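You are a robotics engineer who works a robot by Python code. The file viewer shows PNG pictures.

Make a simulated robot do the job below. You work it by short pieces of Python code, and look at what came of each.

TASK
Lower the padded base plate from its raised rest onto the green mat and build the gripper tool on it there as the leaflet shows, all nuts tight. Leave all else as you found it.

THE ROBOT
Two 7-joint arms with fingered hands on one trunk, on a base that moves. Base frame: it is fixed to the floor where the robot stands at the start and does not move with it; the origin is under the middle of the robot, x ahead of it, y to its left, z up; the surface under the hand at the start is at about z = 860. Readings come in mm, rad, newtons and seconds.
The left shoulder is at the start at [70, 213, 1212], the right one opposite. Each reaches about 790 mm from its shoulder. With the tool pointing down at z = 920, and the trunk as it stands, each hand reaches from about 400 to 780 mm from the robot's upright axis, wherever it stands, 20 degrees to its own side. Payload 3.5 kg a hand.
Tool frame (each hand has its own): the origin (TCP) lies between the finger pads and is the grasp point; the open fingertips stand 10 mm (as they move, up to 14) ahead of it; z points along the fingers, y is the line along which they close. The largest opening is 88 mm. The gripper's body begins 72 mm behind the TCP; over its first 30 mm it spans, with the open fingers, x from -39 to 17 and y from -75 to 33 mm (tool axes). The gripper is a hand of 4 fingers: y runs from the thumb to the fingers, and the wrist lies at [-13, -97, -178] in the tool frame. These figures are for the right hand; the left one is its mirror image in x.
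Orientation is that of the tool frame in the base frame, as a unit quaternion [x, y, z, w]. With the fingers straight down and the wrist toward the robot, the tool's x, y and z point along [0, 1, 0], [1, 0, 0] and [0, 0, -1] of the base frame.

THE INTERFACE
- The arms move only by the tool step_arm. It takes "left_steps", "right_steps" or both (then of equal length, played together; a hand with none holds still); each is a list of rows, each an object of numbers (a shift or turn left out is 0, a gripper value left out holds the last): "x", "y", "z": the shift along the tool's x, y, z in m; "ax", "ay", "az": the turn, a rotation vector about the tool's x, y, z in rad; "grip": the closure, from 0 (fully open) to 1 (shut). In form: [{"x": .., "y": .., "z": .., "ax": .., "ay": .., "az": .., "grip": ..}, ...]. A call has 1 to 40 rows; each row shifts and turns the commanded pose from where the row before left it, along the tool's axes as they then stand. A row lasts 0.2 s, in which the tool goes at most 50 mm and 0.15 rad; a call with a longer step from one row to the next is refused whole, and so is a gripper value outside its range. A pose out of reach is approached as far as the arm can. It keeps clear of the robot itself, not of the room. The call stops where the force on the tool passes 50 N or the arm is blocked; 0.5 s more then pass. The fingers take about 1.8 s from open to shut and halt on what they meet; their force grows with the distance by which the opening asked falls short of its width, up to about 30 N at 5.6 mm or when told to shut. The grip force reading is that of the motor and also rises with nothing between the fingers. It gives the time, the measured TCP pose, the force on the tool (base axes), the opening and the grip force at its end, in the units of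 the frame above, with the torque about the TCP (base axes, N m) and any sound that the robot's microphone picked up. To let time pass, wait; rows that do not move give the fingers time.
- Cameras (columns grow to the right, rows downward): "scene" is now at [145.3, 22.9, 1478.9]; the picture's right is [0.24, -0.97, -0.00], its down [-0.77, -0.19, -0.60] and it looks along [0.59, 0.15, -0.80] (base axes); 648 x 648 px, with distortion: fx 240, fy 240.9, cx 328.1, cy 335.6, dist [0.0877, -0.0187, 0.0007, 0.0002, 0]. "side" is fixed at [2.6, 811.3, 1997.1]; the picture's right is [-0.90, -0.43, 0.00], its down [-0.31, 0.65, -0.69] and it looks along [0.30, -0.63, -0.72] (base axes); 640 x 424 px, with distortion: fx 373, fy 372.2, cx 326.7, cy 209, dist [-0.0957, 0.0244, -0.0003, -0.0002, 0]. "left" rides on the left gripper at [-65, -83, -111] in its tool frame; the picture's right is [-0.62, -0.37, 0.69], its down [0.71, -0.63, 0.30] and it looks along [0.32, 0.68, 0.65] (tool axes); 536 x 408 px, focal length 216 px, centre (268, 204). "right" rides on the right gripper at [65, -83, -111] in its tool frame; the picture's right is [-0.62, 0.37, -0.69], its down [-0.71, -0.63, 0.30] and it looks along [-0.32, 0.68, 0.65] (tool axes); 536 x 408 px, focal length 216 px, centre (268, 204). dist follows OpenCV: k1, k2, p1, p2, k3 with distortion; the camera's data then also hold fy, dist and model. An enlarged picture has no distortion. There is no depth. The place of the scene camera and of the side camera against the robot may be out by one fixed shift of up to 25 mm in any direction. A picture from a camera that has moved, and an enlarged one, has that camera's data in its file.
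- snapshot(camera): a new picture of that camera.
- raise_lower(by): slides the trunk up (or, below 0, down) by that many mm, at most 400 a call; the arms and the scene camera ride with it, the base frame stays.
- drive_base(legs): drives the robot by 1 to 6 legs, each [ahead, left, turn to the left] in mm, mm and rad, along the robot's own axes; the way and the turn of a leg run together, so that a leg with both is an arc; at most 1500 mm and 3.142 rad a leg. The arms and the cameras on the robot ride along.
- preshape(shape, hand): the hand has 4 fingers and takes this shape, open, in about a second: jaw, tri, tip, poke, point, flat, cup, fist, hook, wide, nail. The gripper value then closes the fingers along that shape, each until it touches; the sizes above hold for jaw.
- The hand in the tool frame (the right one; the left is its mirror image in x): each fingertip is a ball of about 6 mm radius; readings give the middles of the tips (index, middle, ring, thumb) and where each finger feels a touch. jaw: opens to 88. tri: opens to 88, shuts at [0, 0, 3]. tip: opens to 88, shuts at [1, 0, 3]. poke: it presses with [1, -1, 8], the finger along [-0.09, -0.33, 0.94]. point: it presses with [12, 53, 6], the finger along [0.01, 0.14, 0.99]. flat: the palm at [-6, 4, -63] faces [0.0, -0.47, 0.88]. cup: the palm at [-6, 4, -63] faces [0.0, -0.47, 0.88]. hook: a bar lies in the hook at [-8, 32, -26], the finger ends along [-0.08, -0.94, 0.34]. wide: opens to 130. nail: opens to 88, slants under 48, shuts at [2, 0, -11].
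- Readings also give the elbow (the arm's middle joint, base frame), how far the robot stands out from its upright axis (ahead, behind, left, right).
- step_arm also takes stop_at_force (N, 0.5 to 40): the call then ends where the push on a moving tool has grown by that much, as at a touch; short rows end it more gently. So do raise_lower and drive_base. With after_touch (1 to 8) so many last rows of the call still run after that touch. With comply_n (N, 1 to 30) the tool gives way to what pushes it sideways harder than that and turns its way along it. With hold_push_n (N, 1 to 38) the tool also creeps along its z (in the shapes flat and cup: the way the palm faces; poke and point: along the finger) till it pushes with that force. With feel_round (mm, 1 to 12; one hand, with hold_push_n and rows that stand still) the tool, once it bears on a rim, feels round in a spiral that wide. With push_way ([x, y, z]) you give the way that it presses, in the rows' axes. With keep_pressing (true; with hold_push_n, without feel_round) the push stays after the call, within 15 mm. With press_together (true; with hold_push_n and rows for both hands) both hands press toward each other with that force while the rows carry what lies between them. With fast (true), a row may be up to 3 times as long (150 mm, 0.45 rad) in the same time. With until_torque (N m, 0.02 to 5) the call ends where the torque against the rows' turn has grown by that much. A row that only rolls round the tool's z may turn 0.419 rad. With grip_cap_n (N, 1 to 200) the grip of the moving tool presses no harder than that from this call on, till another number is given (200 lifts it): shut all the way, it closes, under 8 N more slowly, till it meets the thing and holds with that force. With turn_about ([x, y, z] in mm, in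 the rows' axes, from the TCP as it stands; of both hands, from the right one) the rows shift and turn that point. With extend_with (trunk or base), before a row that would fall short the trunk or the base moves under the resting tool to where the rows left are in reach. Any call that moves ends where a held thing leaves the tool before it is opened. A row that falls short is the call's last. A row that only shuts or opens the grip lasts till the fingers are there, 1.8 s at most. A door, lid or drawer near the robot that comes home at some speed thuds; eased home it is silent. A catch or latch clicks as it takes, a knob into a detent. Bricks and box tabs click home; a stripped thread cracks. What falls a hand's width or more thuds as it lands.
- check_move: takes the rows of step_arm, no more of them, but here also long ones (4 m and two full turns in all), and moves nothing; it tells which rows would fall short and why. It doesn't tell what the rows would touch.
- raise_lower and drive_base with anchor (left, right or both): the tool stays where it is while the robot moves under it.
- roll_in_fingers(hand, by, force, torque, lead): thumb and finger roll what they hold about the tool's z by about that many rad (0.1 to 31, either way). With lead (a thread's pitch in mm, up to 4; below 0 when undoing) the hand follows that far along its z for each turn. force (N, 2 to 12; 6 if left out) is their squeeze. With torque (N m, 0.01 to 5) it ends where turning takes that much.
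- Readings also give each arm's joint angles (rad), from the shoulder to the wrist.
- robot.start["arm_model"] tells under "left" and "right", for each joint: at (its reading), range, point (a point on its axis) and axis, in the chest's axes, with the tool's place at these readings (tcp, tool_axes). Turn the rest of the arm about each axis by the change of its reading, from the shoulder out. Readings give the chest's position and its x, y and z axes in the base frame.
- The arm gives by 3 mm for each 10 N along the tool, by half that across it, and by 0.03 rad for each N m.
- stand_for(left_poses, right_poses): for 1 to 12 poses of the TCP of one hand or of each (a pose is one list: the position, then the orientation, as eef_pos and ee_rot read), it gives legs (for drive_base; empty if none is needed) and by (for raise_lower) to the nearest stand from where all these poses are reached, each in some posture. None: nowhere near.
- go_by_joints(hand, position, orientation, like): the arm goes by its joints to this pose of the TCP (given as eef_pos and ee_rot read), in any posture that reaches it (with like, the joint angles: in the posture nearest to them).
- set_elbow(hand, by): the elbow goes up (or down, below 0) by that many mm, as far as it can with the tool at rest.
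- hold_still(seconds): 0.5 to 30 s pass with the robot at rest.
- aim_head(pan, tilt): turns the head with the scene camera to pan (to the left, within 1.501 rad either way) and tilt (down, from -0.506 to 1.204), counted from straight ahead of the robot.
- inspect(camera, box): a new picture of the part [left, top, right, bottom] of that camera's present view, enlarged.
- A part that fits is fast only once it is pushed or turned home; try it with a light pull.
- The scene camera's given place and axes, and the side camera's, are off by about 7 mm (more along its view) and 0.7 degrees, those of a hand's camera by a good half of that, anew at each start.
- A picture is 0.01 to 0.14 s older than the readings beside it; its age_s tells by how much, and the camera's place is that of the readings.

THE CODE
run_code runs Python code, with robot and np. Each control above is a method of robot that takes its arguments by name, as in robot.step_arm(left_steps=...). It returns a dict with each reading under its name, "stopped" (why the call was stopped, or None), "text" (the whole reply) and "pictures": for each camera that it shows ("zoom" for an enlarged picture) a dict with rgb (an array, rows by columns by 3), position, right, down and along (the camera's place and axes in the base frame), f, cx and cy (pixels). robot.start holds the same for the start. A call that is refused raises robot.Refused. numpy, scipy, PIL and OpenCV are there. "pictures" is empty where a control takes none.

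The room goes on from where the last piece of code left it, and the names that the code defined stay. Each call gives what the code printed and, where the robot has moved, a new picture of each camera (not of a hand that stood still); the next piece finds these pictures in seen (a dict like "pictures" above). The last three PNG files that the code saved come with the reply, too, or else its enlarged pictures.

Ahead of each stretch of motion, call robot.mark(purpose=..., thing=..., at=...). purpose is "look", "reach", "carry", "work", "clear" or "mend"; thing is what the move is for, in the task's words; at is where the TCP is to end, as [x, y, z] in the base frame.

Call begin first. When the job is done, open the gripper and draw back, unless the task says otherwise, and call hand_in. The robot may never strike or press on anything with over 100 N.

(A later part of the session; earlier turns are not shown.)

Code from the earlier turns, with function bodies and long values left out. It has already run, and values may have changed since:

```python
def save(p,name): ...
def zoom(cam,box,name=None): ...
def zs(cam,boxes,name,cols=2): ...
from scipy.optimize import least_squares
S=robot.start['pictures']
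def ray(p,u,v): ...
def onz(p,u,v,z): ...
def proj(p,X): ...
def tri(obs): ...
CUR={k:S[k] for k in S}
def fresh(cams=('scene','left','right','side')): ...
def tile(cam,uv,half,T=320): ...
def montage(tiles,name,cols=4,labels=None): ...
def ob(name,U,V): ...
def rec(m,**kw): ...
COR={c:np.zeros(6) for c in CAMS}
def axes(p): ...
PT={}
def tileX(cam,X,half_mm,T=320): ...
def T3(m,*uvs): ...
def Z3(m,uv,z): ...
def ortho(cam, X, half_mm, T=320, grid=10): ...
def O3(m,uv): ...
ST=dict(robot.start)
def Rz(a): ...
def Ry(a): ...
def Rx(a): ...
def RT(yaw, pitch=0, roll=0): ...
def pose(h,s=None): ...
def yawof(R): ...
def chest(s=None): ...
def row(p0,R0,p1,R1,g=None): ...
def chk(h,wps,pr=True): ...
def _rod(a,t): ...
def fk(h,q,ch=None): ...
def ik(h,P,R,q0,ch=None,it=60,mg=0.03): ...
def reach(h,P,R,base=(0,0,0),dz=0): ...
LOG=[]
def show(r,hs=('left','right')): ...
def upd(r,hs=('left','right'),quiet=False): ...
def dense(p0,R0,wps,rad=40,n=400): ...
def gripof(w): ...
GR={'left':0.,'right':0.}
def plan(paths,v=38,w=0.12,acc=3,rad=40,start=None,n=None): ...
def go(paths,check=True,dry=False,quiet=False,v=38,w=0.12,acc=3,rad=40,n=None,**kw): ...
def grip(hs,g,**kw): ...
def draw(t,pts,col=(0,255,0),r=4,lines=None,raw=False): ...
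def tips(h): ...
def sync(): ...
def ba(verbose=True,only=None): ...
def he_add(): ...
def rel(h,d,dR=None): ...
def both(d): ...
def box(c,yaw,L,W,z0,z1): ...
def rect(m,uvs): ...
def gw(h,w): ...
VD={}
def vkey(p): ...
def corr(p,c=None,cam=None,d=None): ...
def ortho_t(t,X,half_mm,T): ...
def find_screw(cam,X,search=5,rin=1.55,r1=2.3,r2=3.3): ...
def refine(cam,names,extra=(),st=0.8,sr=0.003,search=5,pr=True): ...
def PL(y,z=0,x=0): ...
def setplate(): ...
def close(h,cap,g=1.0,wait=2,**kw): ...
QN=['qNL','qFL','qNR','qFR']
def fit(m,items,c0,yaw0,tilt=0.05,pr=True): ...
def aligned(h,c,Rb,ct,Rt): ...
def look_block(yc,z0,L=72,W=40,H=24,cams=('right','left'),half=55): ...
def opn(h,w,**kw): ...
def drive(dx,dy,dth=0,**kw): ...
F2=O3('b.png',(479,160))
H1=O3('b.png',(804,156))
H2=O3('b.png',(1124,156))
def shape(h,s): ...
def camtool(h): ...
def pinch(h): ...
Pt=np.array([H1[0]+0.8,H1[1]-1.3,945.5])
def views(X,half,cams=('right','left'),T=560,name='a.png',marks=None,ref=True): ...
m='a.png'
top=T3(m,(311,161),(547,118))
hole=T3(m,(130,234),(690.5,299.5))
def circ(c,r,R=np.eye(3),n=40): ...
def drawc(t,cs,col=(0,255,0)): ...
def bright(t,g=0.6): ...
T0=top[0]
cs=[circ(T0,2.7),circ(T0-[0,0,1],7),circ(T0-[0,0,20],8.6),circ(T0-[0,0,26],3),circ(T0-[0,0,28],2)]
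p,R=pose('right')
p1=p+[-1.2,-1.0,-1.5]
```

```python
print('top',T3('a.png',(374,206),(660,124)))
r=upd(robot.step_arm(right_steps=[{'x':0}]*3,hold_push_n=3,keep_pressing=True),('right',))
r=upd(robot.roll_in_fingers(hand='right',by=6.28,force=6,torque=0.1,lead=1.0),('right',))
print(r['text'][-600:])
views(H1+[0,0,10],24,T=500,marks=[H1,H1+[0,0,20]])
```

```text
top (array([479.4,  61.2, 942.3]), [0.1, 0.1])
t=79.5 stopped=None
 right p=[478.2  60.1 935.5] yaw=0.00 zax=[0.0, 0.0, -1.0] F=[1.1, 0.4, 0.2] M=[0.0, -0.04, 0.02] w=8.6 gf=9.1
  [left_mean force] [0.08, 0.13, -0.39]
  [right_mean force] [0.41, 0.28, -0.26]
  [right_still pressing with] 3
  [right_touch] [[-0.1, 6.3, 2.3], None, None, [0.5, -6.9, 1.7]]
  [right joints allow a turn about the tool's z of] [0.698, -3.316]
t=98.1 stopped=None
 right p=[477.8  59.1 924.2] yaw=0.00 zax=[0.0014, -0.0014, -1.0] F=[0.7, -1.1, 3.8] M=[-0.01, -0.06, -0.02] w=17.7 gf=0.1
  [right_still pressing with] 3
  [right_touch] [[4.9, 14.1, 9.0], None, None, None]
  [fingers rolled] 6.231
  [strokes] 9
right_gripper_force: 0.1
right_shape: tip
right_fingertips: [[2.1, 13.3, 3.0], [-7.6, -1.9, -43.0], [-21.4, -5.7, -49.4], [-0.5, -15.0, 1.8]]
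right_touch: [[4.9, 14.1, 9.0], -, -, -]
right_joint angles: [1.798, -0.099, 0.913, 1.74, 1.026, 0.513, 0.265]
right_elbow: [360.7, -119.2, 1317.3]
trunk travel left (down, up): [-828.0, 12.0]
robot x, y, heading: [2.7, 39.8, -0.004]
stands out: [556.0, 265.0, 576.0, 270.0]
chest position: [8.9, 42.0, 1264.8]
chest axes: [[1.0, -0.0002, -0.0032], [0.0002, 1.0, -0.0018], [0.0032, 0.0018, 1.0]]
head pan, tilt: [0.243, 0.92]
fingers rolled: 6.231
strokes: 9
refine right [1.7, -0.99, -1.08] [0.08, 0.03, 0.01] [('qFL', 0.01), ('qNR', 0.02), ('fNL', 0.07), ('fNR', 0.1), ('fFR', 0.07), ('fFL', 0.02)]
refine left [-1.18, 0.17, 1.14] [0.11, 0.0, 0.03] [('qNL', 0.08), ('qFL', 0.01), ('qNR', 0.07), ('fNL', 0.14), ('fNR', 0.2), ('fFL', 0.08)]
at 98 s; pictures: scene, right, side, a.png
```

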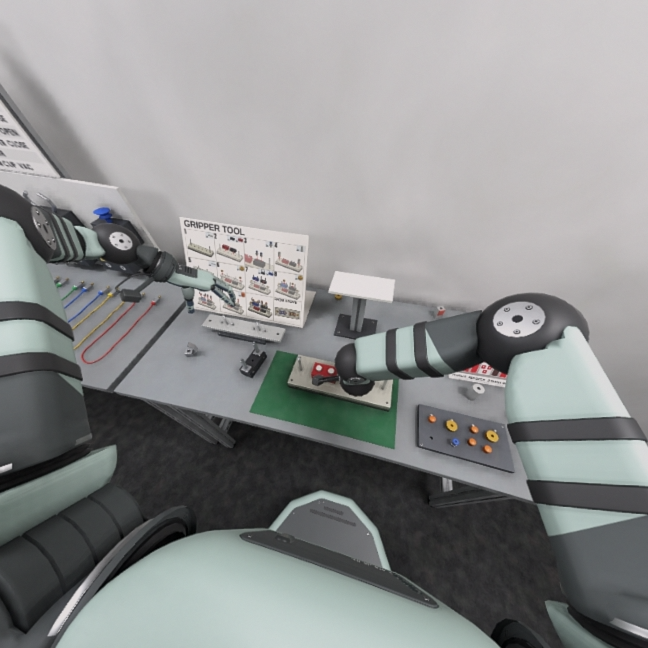

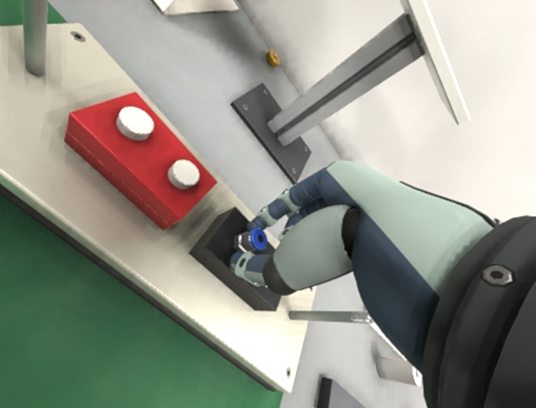

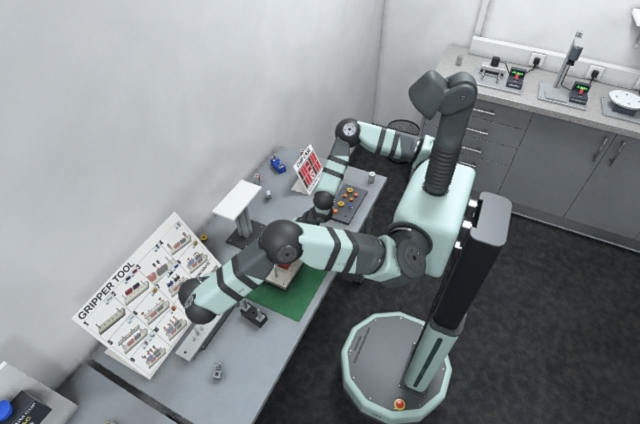

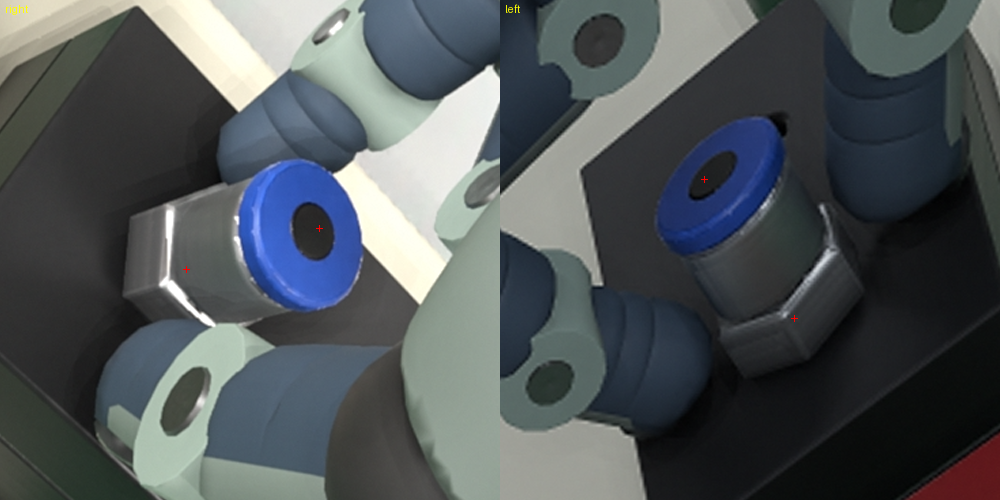

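```python
print('top',T3('a.png',(313,231),(713,175)))
print('hex',T3('a.png',(122,294),(812,358)), T3('a.png',(168,283),(783,318)))
montage([bright(tileX(c,H1+[0,0,5],14,600),0.5) for c in ('right','left')],'b.png',cols=2)
print(LOG[-1])
```

```text
top (array([477.9,  61.6, 934.1]), [0.0, 0.0])
hex (array([477.8,  61.7, 907.7]), [2.0, 2.0]) (array([478.5,  60.7, 913.4]), [1.7, 1.7])
time: 98.1
left_eef_pos: [505.6, 438.0, 1079.6]
left_ee_rot: [0.966, 0.258, 0.002, 0.0]
left_ft_force: [-0.2, -1.0, 0.3]
left_moment: [0.01, 0.02, 0.02]
left_grip_width: 86.3
left_gripper_force: 0.1
left_shape: wide
left_fingertips: [[-5.2, 48.0, 3.4], [9.4, 49.6, 2.9], [22.9, 49.1, 1.3], [0.5, -48.8, 2.2]]
left_joint angles: [2.236, 0.478, -0.661, 1.272, -1.229, -0.606, -0.922]
left_elbow: [286.8, 404.3, 1403.7]
right_eef_pos: [477.8, 59.1, 924.2]
right_ee_rot: [0.707, 0.707, 0.0, 0.001]
right_ft_force: [0.7, -1.1, 3.8]
right_still pressing with: 3
right_moment: [-0.01, -0.06, -0.02]
right_grip_width: 17.7
right_gripper_force: 0.1
right_shape: tip
right_fingertips: [[2.1, 13.3, 3.0], [-7.6, -1.9, -43.0], [-21.4, -5.7, -49.4], [-0.5, -15.0, 1.8]]
right_touch: [[4.9, 14.1, 9.0], -, -, -]
right_joint angles: [1.798, -0.099, 0.913, 1.74, 1.026, 0.513, 0.265]
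right_elbow: [360.7, -119.2, 1317.3]
trunk travel left (down, up): [-828.0, 12.0]
robot x, y, heading: [2.7, 39.8, -0.004]
stands out: [556.0, 265.0, 576.0, 270.0]
chest position: [8.9, 42.0, 1264.8]
chest axes: [[1.0, -0.0002, -0.0032], [0.0002, 1.0, -0.0018], [0.0032, 0.0018, 1.0]]
head pan, tilt: [0.243, 0.92]
fingers rolled: 6.231
strokes: 9
at 98 s; pictures: b.png
```

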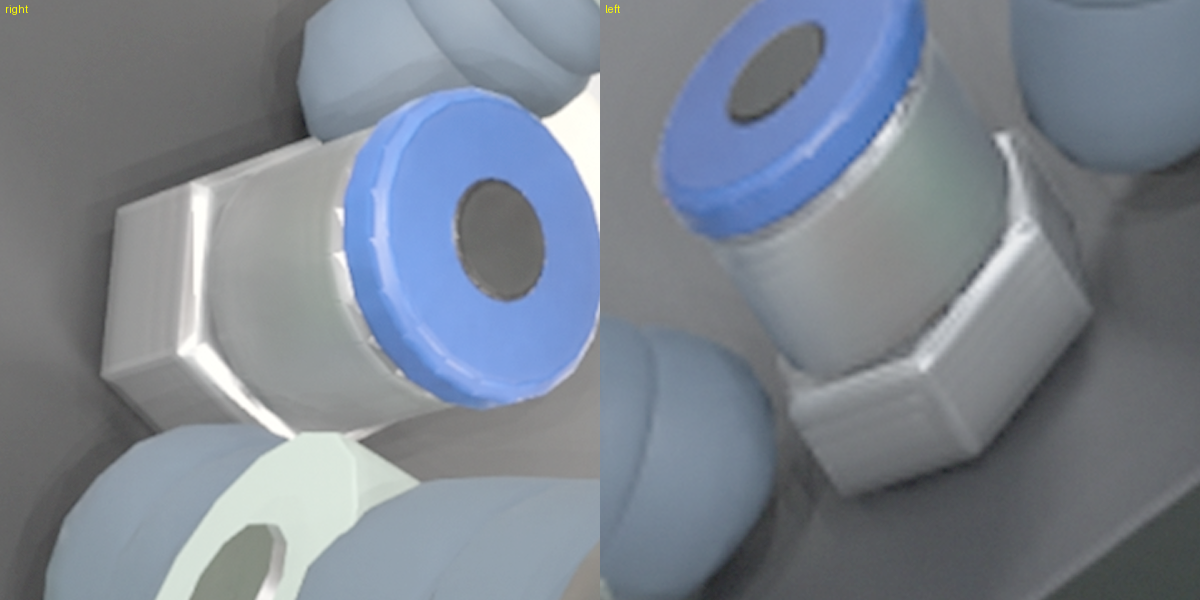

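```python
robot.mark(purpose='reach',thing='air fitting',at=[382.5,-214.5,891])
p,R=pose('right'); GR['right']=0.72
Pg=np.array([F2[0]+1.0,F2[1]-1.8,891.0])
go({'right':[(p+[0,0,45],R,gw('right',34),14),((428,25,978),RT(0),None,40),((400,-130,965),RT(0),None,40),(Pg+[0,0,32],RT(0),None,18),(Pg,RT(0))]},v=34)
def pin_check(h,X,lm=('tNL','tFR'),half=26,cams=None):
    sync(); he_add(); refine(h,QN+list(lm),st=1.5)
    print('pinch',pinch(h),'target',X,'d',np.array(X)-pinch(h))
    montage([draw(draw(tileX(c,pinch(h),half,420),[pinch(h)]),[X],(255,0,0)) for c in (cams or (h,'scene','side'))],'a.png',cols=3)
pin_check('right',F2)
```

```text
t=101.6 stopped=None
 right p=[ 383.4 -214.5  890.4] yaw=0.08 zax=[0.0, 0.0, -1.0] F=[-0.5, 0.3, 0.6] M=[0.0, 0.0, 0.0] w=33.1 gf=0.0
  [right joints allow a turn about the tool's z of] [0.0, -3.316]
no marks right
pinch [ 381.8 -212.9  888.2] target [ 381.4 -212.8  894.4] d [-0.4  0.1  6.2]
at 102 s; pictures: scene, right, side, a.png
```

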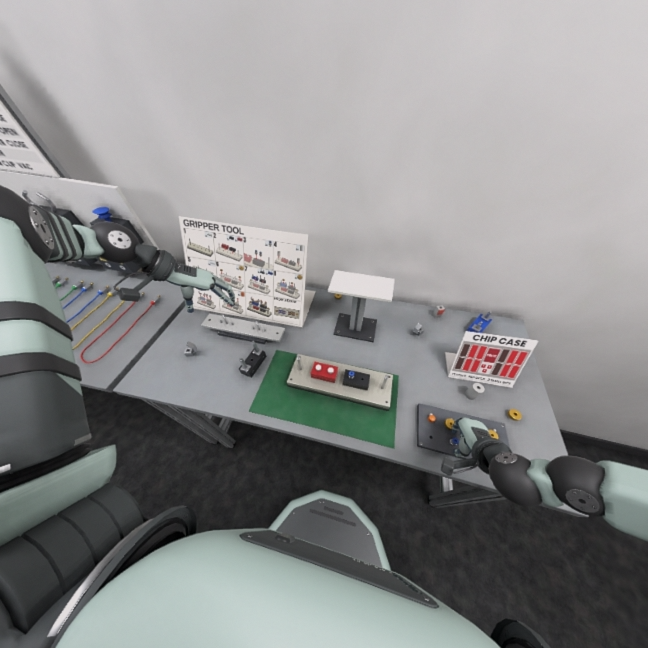

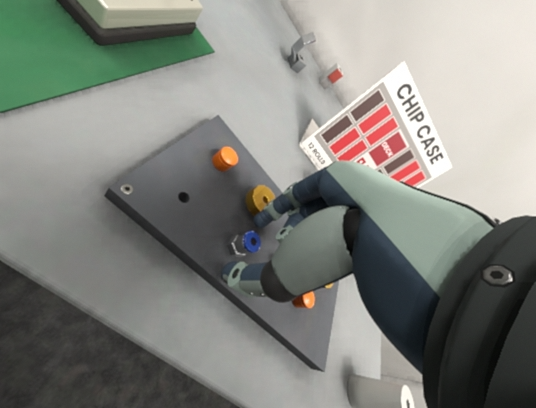

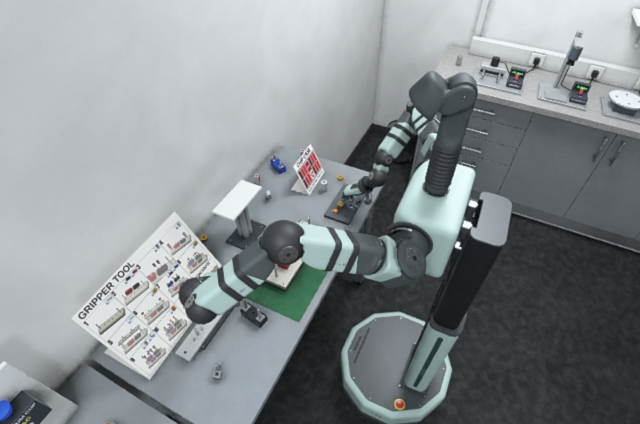

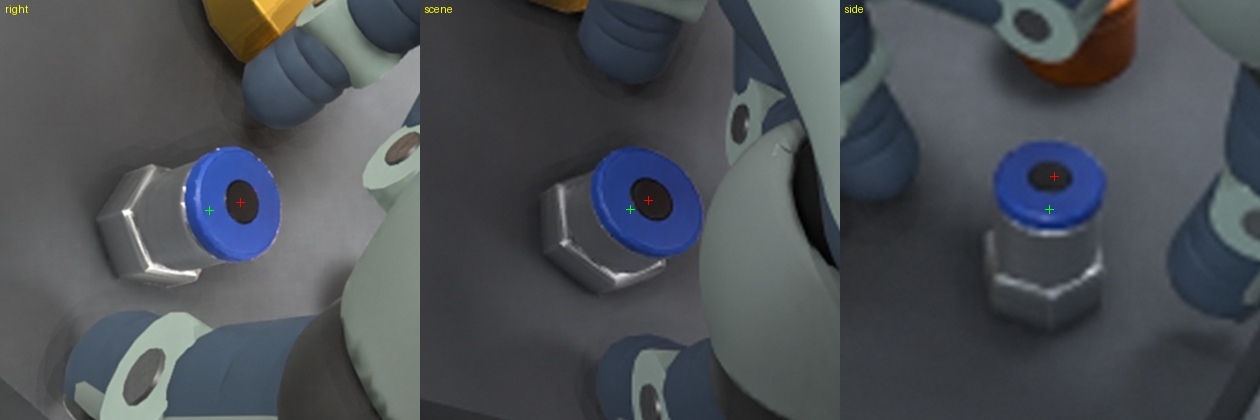

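```python
_fs=find_screw
def refine(cam,names,extra=(),st=1.5,sr=0.003,search=5,pr=True):
    obs=[]
    for n in names:
        k=0.8 if n[0]=='t' else 1.0
        f=find_screw(cam,PT[n],search,1.55*k,2.3*k,3.3*k)
        if f and f['score']>0.8: obs.append((n,PT[n],f['t'],f['u'],f['v']))
    obs+=list(extra)
    if not obs: print('no marks',cam); return
    def res(d):
        r=[]
        for n,X,t,u,v in obs:
            q=corr(t,d=d); dep=(X-q['position'])@q['along']; r+=list((proj(q,X)[0]-[u,v])/t['f']*dep/0.15)
        return np.concatenate([r,d[:3]/st,d[3:]/sr])
    s=least_squares(res,np.zeros(6),x_scale=[1,1,1,.003,.003,.003],loss='soft_l1',f_scale=2)
    VD[vkey(CUR[cam])]=s.x
    e=res(s.x)[:-6].reshape(-1,2)*0.15
    if pr: print('refine',cam,s.x[:3].round(1).tolist(),np.degrees(s.x[3:]).round(2).tolist(),'n',len(obs),'max',np.linalg.norm(e,axis=1).max().round(2))
def show(r,hs=('left','right')):
    s='t=%.1f stopped=%s'%(r['time'],r['stopped'])
    for h in hs:
        p,R=pose(h,r)
        s+='\n %s p=%s yaw=%.2f zax=%s F=%s M=%s w=%s gf=%s'%(h,p,yawof(R),np.round(R[:2,2],4).tolist(),list(map(float,r[h+'_ft_force'])),list(map(float,r[h+'_moment'])),r[h+'_grip_width'],r[h+'_gripper_force'])
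    known=set(robot.start.keys())
    for k in r:
        if k not in known and 'joints allow' not in k and not k.startswith('stopped in') and not (k.split('_')[0] in('left','right') and k.split('_')[0] not in hs): s+='\n  [%s] %s'%(k,r[k])
    print(s)
r=close('right',9,wait=1)
assert 5<ST['right_grip_width']<15
p,R=pose('right')
Pt=np.array([H2[0]-0.2,H2[1]-1.8,944.5])
robot.mark(purpose='carry',thing='air fitting',at=(Pt-[0,0,14]).tolist())
go({'right':[(p+[0,0,36],R,None,16),((398,-125,965),RT(0),None,40),((428,10,975),RT(0),None,35),(Pt+[0,0,22],RT(0),None,14),(Pt,RT(0))]},v=34)
views(H2+[0,0,16],22,T=500,marks=[H2,H2+[0,0,4],H2+[0,0,34]])
```

```text
t=103.5 stopped=None
 right p=[ 383.8 -214.3  889.9] yaw=0.08 zax=[-0.0014, 0.0014] F=[1.1, 0.3, 0.0] M=[-0.03, -0.02, -0.05] w=8.2 gf=8.6
  [right_mean force] [0.27, 0.11, -0.06]
  [right_touch] [[1.4, 3.9, 3.4], None, None, [1.2, -7.5, 3.0]]
t=106.7 stopped=None
 right p=[478.1  26.3 944.2] yaw=0.16 zax=[-0.0014, -0.0014] F=[-0.6, 0.6, -1.7] M=[-0.01, 0.0, -0.01] w=8.0 gf=9.0
  [right_touch] [[0.7, 4.3, 3.1], None, None, [0.2, -7.7, 2.3]]
refine right [2.3, -0.0, -0.4] [0.11, 0.05, -0.04] n 6 max 0.15
refine left [-1.2, -0.3, 0.5] [0.13, 0.14, -0.07] n 7 max 0.22
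at 107 s; pictures: scene, right, side, a.png
```

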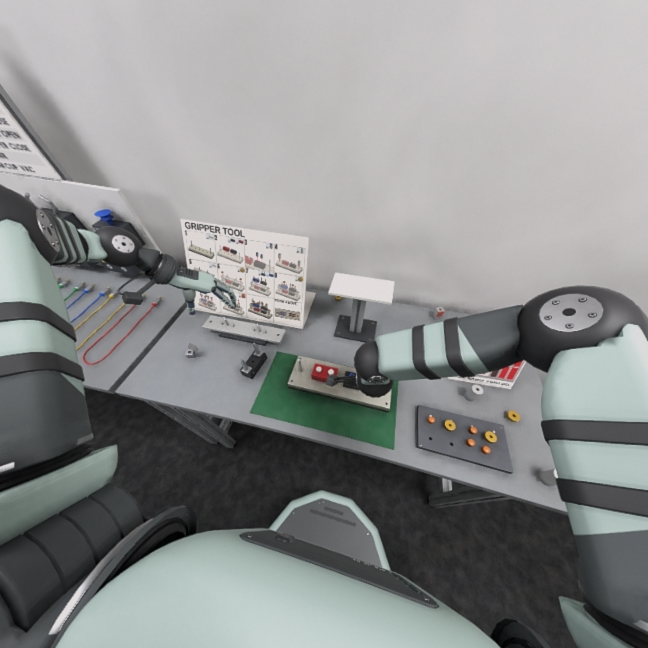

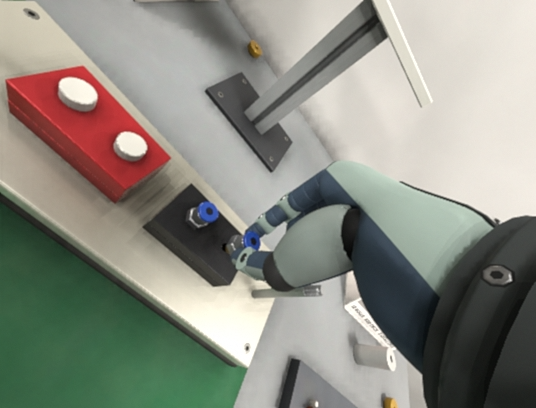

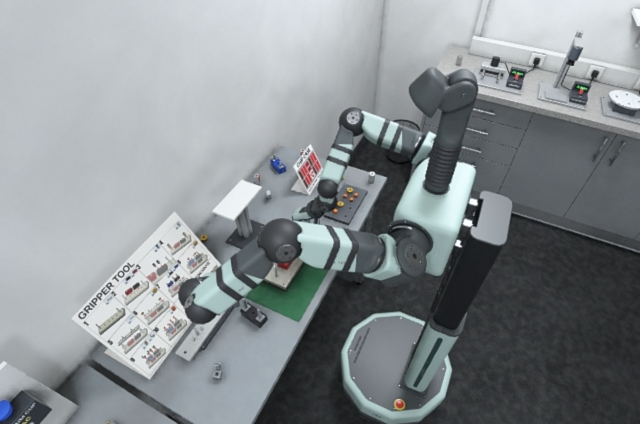

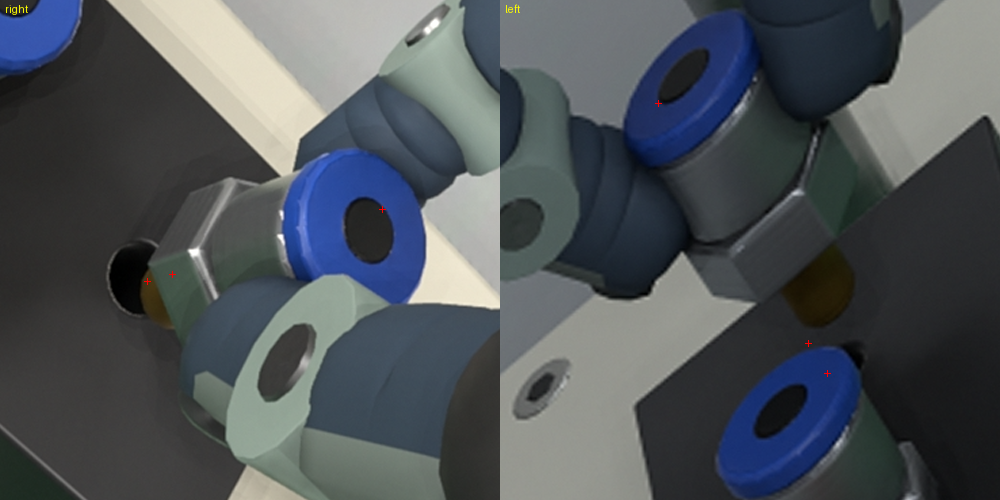

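```python
m='a.png'
top=T3(m,(369,230),(684,75)); print(top,H2,pinch('right'),Z3(m,(144,278),914.2))
T0=top[0]
cs=[circ(T0,2.7),circ(T0-[0,0,20],8.1),circ(T0-[0,0,27.5],3),circ(T0-[0,0,29.5],2),circ(H2,3.4)]
montage([drawc(bright(tileX(c,T0-[0,0,19],20,600)),cs) for c in ('right','left')],'b.png',cols=2)
```

```text
(array([475.3,  29.6, 948.9]), [0.0, 0.0]) [478.4  29.  914. ] [476.6  28.8 941.1] [478.3  29.6 914.2]
at 107 s; pictures: b.png
```

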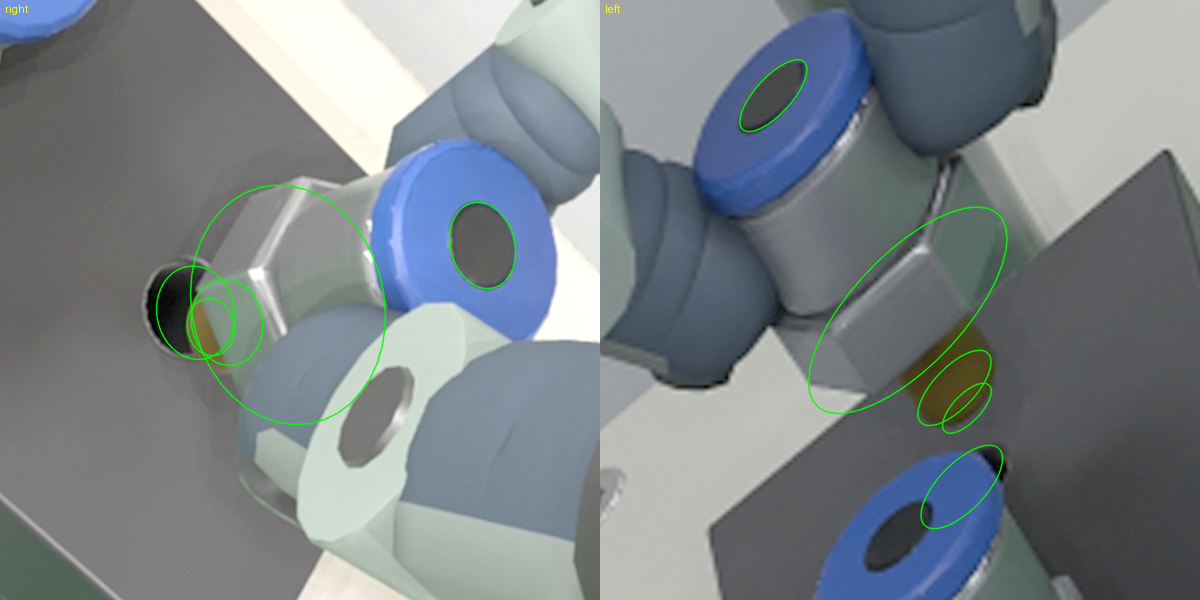

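```python
robot.mark(purpose='work',thing='air fitting',at=[481,26.5,929])
p,R=pose('right'); p1=p+[3.0,0.2,-2]
r=go({'right':[(p1,R,None,1),(p1-[0,0,15],R)]},v=1.8,acc=1,check=False,stop_at_force=8)
views(H2+[0,0,12],22,T=500,marks=[H2,H2+[0,0,20]])
```

```text
t=109.6 stopped=None
 right p=[481.7  26.8 928.2] yaw=0.08 zax=[0.0, 0.0] F=[-1.4, -2.3, 5.2] M=[0.01, -0.02, 0.0] w=8.7 gf=9.4
  [right_touch] [[1.5, 4.3, 2.7], None, None, [0.8, -8.8, 1.5]]
  [heard] snap
refine right [2.0, -1.2, -1.4] [0.04, 0.07, 0.05] n 5 max 0.17
refine left [0.4, 1.1, 1.0] [0.1, 0.03, -0.1] n 6 max 0.2
at 110 s; pictures: scene, right, side, a.png
```

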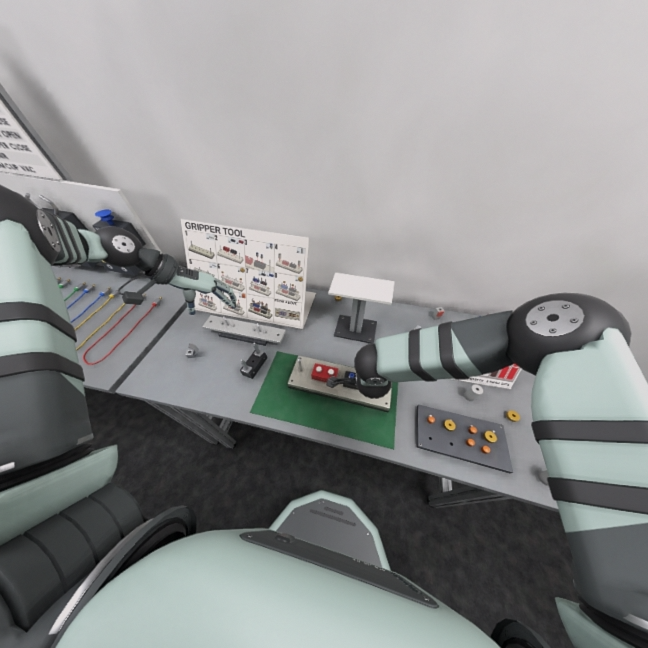

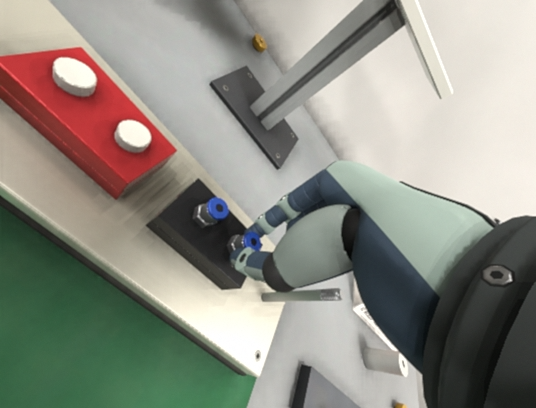

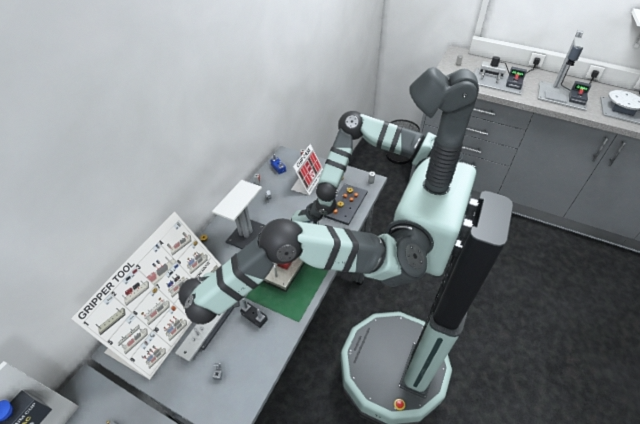

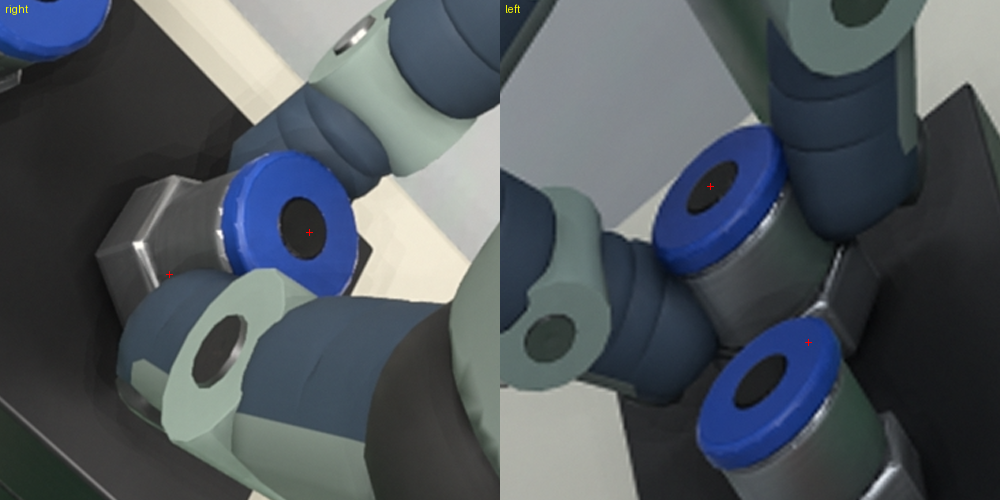

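```python
print([ (i,[l for l in t.split('\n') if 'heard' in l]) for i,t in enumerate(LOG) if 'heard' in t])
print(T3('a.png',(303,228),(713,186)),Z3('a.png',(761,380),934.1),pinch('right'))
robot.mark(purpose='work',thing='air fitting',at=[480.5,59,928])
opn('right',36)
p,R=pose('right')
go({'right':[(p+[-0.5,32,2.0],R)]},v=14,acc=2,check=False)
r=close('right',10,wait=1)
p,R=pose('right')
r=go({'right':[(p-[0,0,4.5],R)]},v=1.2,acc=1,check=False,stop_at_force=9)
views(H1+[0,0,12],22,T=500,marks=[H1,H1+[0,0,20]])
```

```text
[(43, ['heard: snap'])]
(array([478. ,  29.9, 934.4]), [0.0, 0.0]) [477.9  61.4 934.1] [480.2  28.8 925.7]
t=113.4 stopped=None
 right p=[479.7  59.1 927.9] yaw=0.08 zax=[-0.0014, 0.0014] F=[0.4, 0.4, 0.3] M=[0.02, -0.01, 0.01] w=36.4 gf=0.1
t=115.5 stopped=None
 right p=[479.5  59.1 927.8] yaw=0.08 zax=[-0.0014, 0.0014] F=[0.5, 0.5, -0.7] M=[0.01, 0.01, -0.02] w=9.1 gf=3.9
  [right_mean force] [0.08, -0.12, 0.08]
  [right_touch] [[0.5, 3.7, 2.5], None, None, [1.1, -7.9, 2.3]]
t=117.0 stopped=None
 right p=[481.5  59.7 927.2] yaw=0.16 zax=[0.0014, 0.0014] F=[-1.5, -0.8, 7.1] M=[0.01, 0.01, 0.05] w=9.1 gf=10.2
  [right_touch] [[0.6, 3.9, 3.8], None, None, [0.6, -9.3, 2.5]]
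  [heard] snap
refine right [2.9, -1.6, -0.1] [0.03, 0.1, -0.02] n 7 max 0.18
refine left [0.3, 1.2, 0.9] [0.09, 0.03, -0.1] n 6 max 0.18
at 117 s; pictures: scene, right, side, a.png
```

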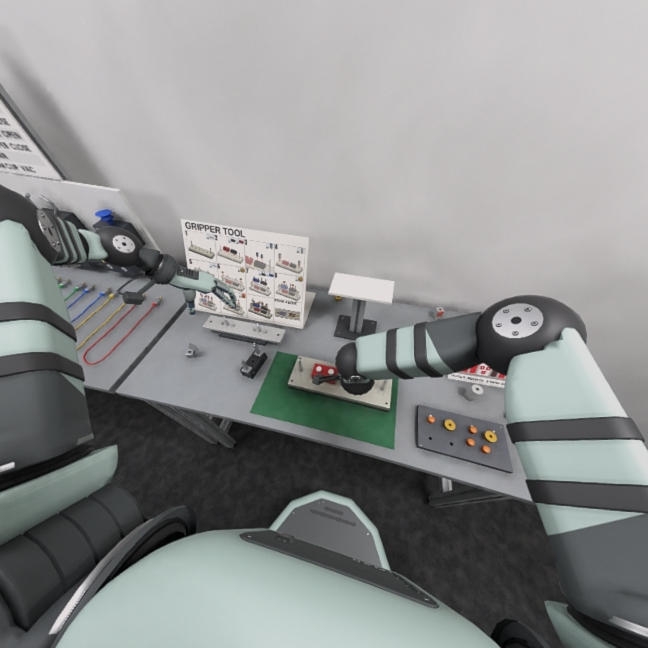

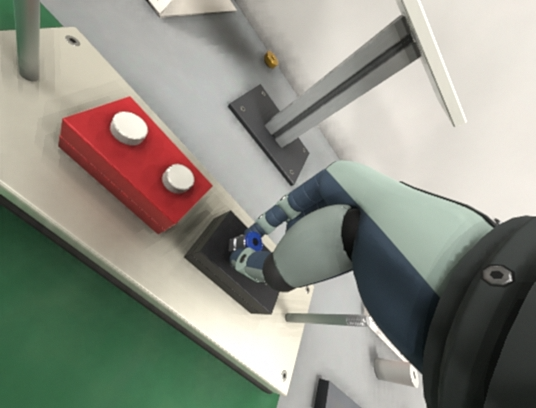

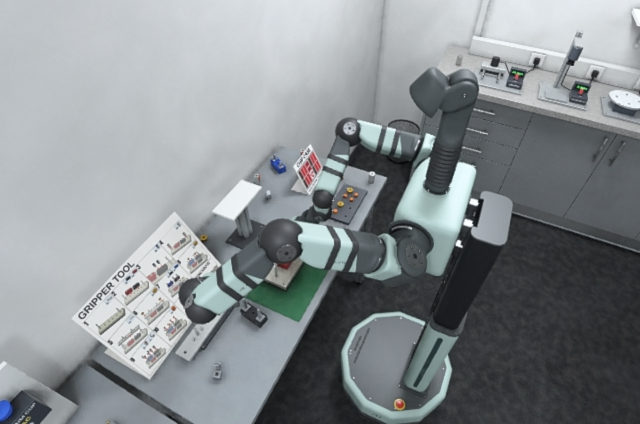

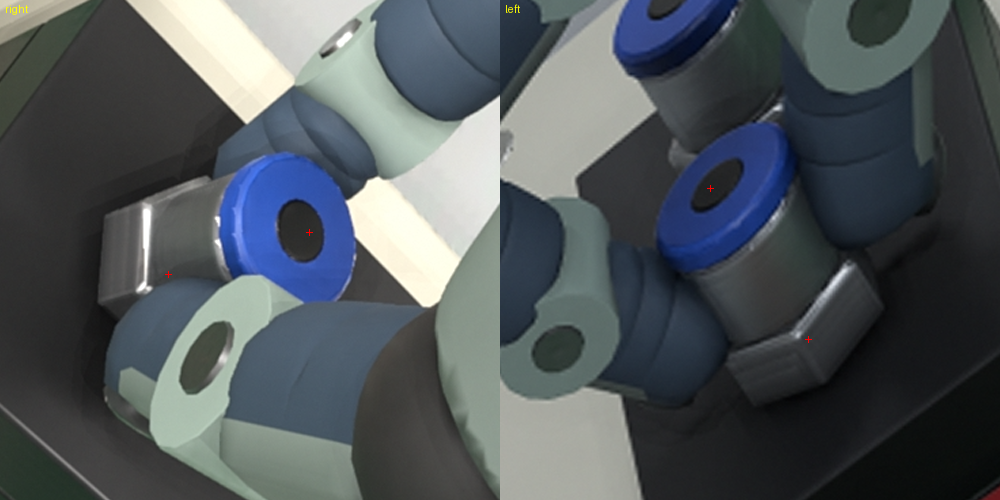

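```python
robot.mark(purpose='work',thing='red block',at=[481,137.5,926])
opn('right',32)
p,R=pose('right'); P1=PL(47,0)+[1.5,-2.0,0]; 
go({'right':[(p+[0,0,24],R,None,10),((P1[0],P1[1],951),R,0.86,12),((P1[0],P1[1],931),R,0.88)]},v=26)
p,R=pose('right')
r=go({'right':[(p-[0,0,12],R)]},v=1.8,acc=1,check=False,stop_at_force=13)
print(r['text'][-300:])
views(PL(47,30),40,T=500)
```

```text
t=121.3 stopped=None
 right p=[481.8 136.2 928.4] yaw=0.08 zax=[-0.0014, -0.0014] F=[-1.0, -0.8, 0.1] M=[-0.03, 0.01, 0.02] w=12.2 gf=0.1
t=123.0 stopped=stopped in row 6 (right hand): the force on the tool changed by as much as was asked; the commanded pose now lies on the row's line, as far along as the tool got
 right p=[479.8 136.5 926.5] yaw=0.08 zax=[-0.0014, 0.0014] F=[-0.7, -0.6, -0.5] M=[-0.01, 0.0, 0.0] w=9.4 gf=10.0
ion: [10.2, 42.5, 1270.3]
chest axes: [[1.0, -0.0002, -0.004], [0.0002, 1.0, -0.0023], [0.004, 0.0023, 1.0]]
head pan, tilt: [0.243, 0.92]
stopped in row 6 (right hand): the force on the tool changed by as much as was asked; the commanded pose now lies on the row's line, as far along as the tool got
refine right [2.9, 0.7, -0.5] [0.09, 0.15, 0.01] n 4 max 0.06
refine left [0.1, 0.5, 0.9] [0.15, 0.11, -0.08] n 6 max 0.22
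at 123 s; pictures: scene, right, side, a.png
```

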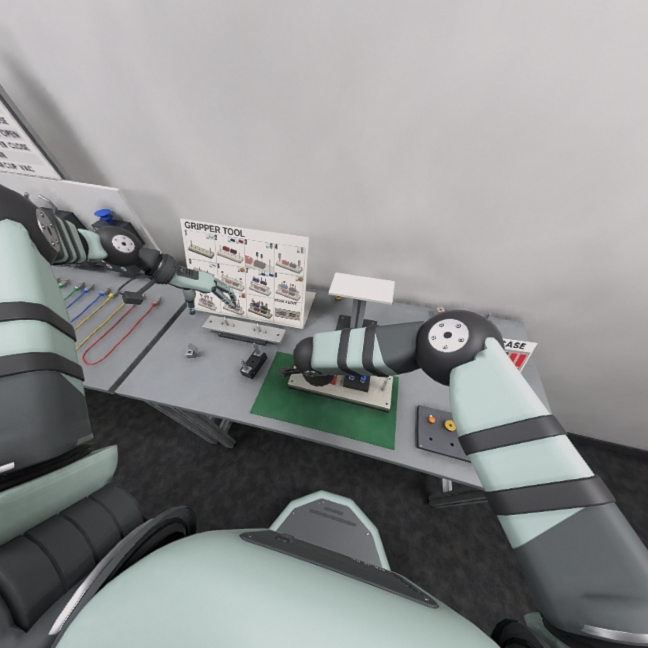

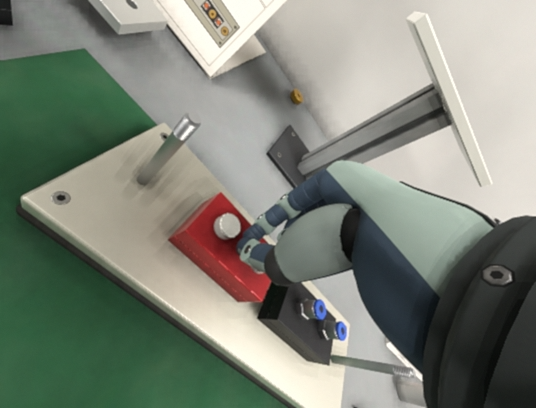

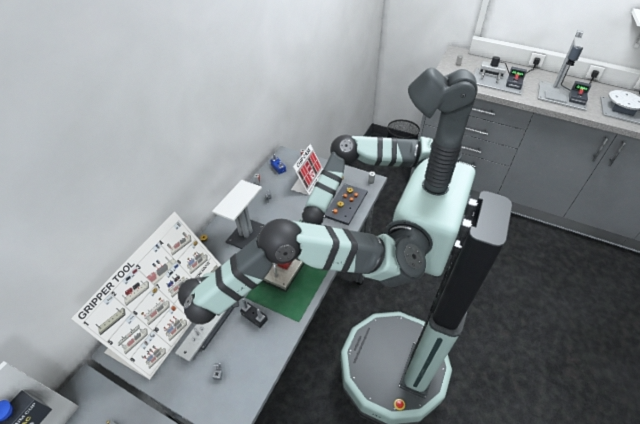

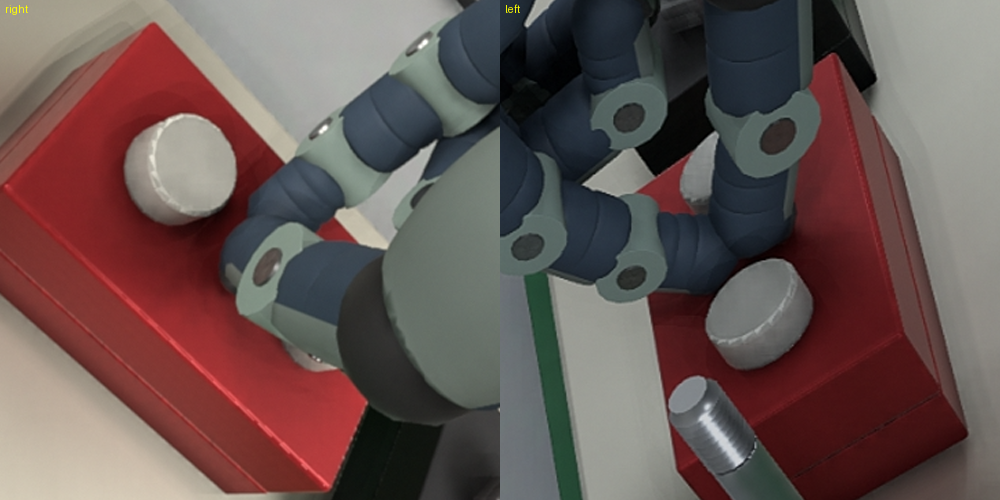

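```python
def find_hole(cam,X,r,search=4,ro=None):
    return find_screw(cam,X,search,r-0.4,r+0.4,ro or r+3)
POFF={'right':np.array([1.7,-1.2,2.5]),'left':np.array([-1.5,-1.2,2.5])}
def tcp_for(h,X,R): return np.array(X,float)-R@POFF[h]
SP1=np.array([531.7,-275.8,910.7]); SP2=np.array([364.7,-416.3,910.7])
Rg=RT(15); Pg=tcp_for('right',SP1-[0,0,6.5],Rg)
robot.mark(purpose='reach',thing='spacer',at=Pg.tolist())
p,R=pose('right')
go({'right':[(p+[0,0,70],R,0.7,35),((520,-60,998),RT(8),gw('right',50),80),(Pg+[0,8,60],Rg,None,35),(Pg,Rg)]},v=38)
def pin_check(h,X,r=None,lm=('tNL','tFR'),half=30,cams=None):
    sync(); he_add(); refine(h,QN+list(lm),st=1.5)
    Y=np.array(X,float)
    if r:
        f=find_hole(h,X,r)
        print('hole',f['Y'],round(f['score'],2))
        if f['score']>0.7: Y=f['Y']
    d=Y-pinch(h); print('pinch',pinch(h),'target',Y,'d',d)
    montage([draw(draw(tileX(c,pinch(h),half,400),[pinch(h)]),[Y],(255,0,0)) for c in (cams or (h,'scene','side'))],'a.png',cols=3)
    return d
d=pin_check('right',SP1,4.4)
```

```text
t=127.5 stopped=None
 right p=[ 532.7 -276.7  908.2] yaw=15.02 zax=[-0.0024, -0.0032] F=[-0.2, -0.1, 0.2] M=[0.01, -0.01, 0.0] w=47.5 gf=0.0
no marks right
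hole [ 529.4 -275.6  910.7] 0.86
pinch [ 528.6 -275.2  904.9] target [ 529.4 -275.6  910.7] d [ 0.8 -0.4  5.8]
at 128 s; pictures: scene, right, side, a.png
```

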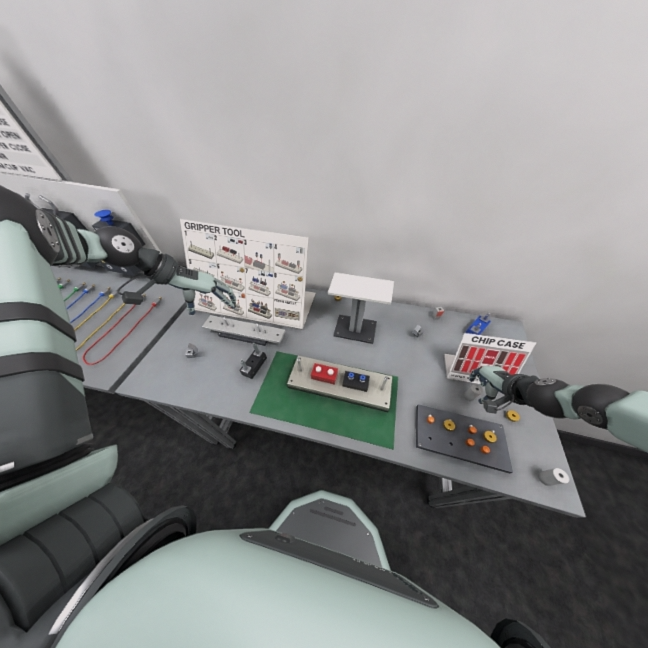

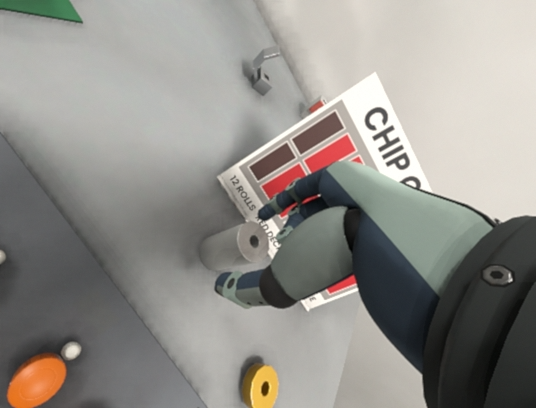

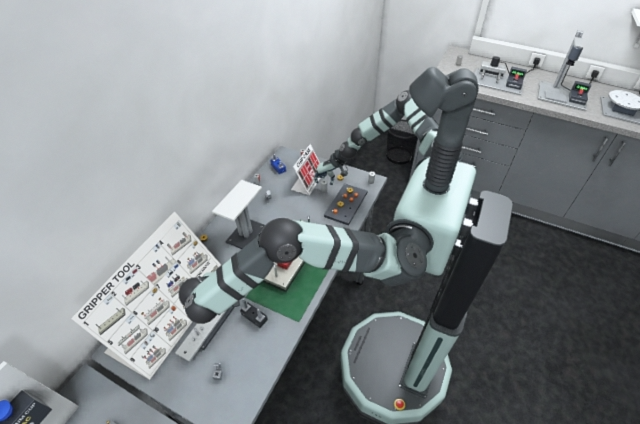

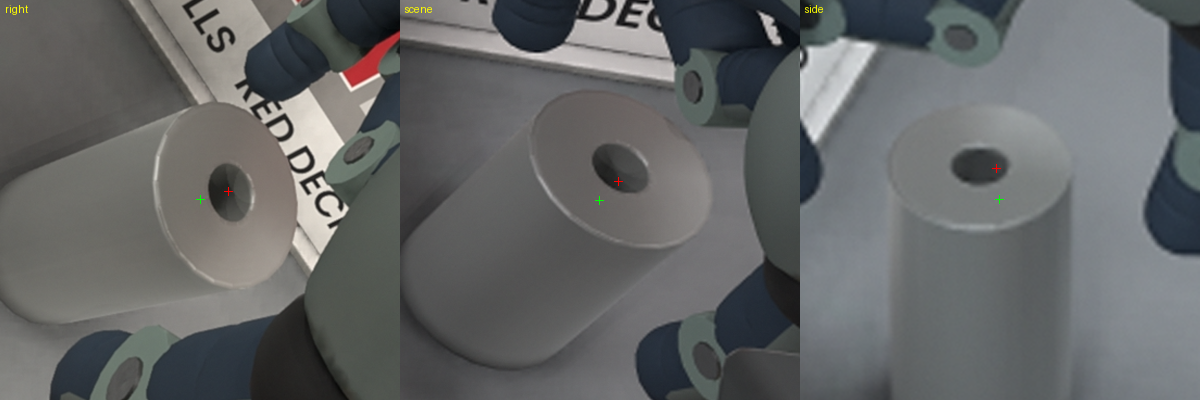

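```python
Rc=axes(S['right']); COR['right']=COR['right']+np.concatenate([Rc.T@np.array([2.2,-0.5,-0.6]),Rc.T@np.radians([0.07,0.08,0.0])]); VD.clear()
def close_at(h,d,cap,wait=1):
    p,R=pose(h); rw=row(p,R,p+np.array(d,float),R)
    r=robot.step_arm(**{h+'_steps':[rw,{'grip':1.0}]+[{'x':0}]*wait},grip_cap_n=cap); GR[h]=1.0
    return upd(r,(h,))
close_at('right',(0.8,-0.4,-0.6),12,2)
assert 18<ST['right_grip_width']<30
STL=PL(122,74.3); STR=PL(-122,74.3)
Rt=RT(35); Pt=tcp_for('right',STL+[0,0,4+50-6.5],Rt)
robot.mark(purpose='carry',thing='spacer',at=(Pt-[0,0,78]).tolist())
p,R=pose('right')
go({'right':[(p+[0,0,60],R,None,30),((535,-60,1025),RT(22),None,80),(Pt+[10,-25,18],Rt,None,25),(Pt,Rt)]},v=36)
views(STL+[0,0,24],38,T=560,marks=[STL,STL+[0,0,4],STL+[0,0,54]])
```

```text
t=129.9 stopped=None
 right p=[ 533.4 -277.1  907.1] yaw=15.02 zax=[-0.0024, -0.0032] F=[-0.1, -0.3, -0.6] M=[0.0, -0.02, 0.0] w=19.2 gf=12.1
  [right_mean force] [-0.23, -0.16, -0.31]
  [right_touch] [[-1.1, 12.1, 3.4], None, None, [0.3, -13.7, 2.1]]
t=134.8 stopped=None
 right p=[ 482.7  212.8 1015.5] yaw=35.08 zax=[0.0036, -0.0018] F=[-0.7, 0.6, -0.2] M=[0.02, -0.01, -0.02] w=19.3 gf=11.7
  [right_touch] [[-0.1, 11.8, 3.0], None, None, [1.0, -14.6, 1.8]]
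refine right [-0.4, -0.5, 0.1] [-0.0, 0.11, 0.03] n 4 max 0.17
refine left [-0.0, -0.7, 0.7] [0.1, 0.09, -0.03] n 6 max 0.17
at 135 s; pictures: scene, right, side, a.png
```

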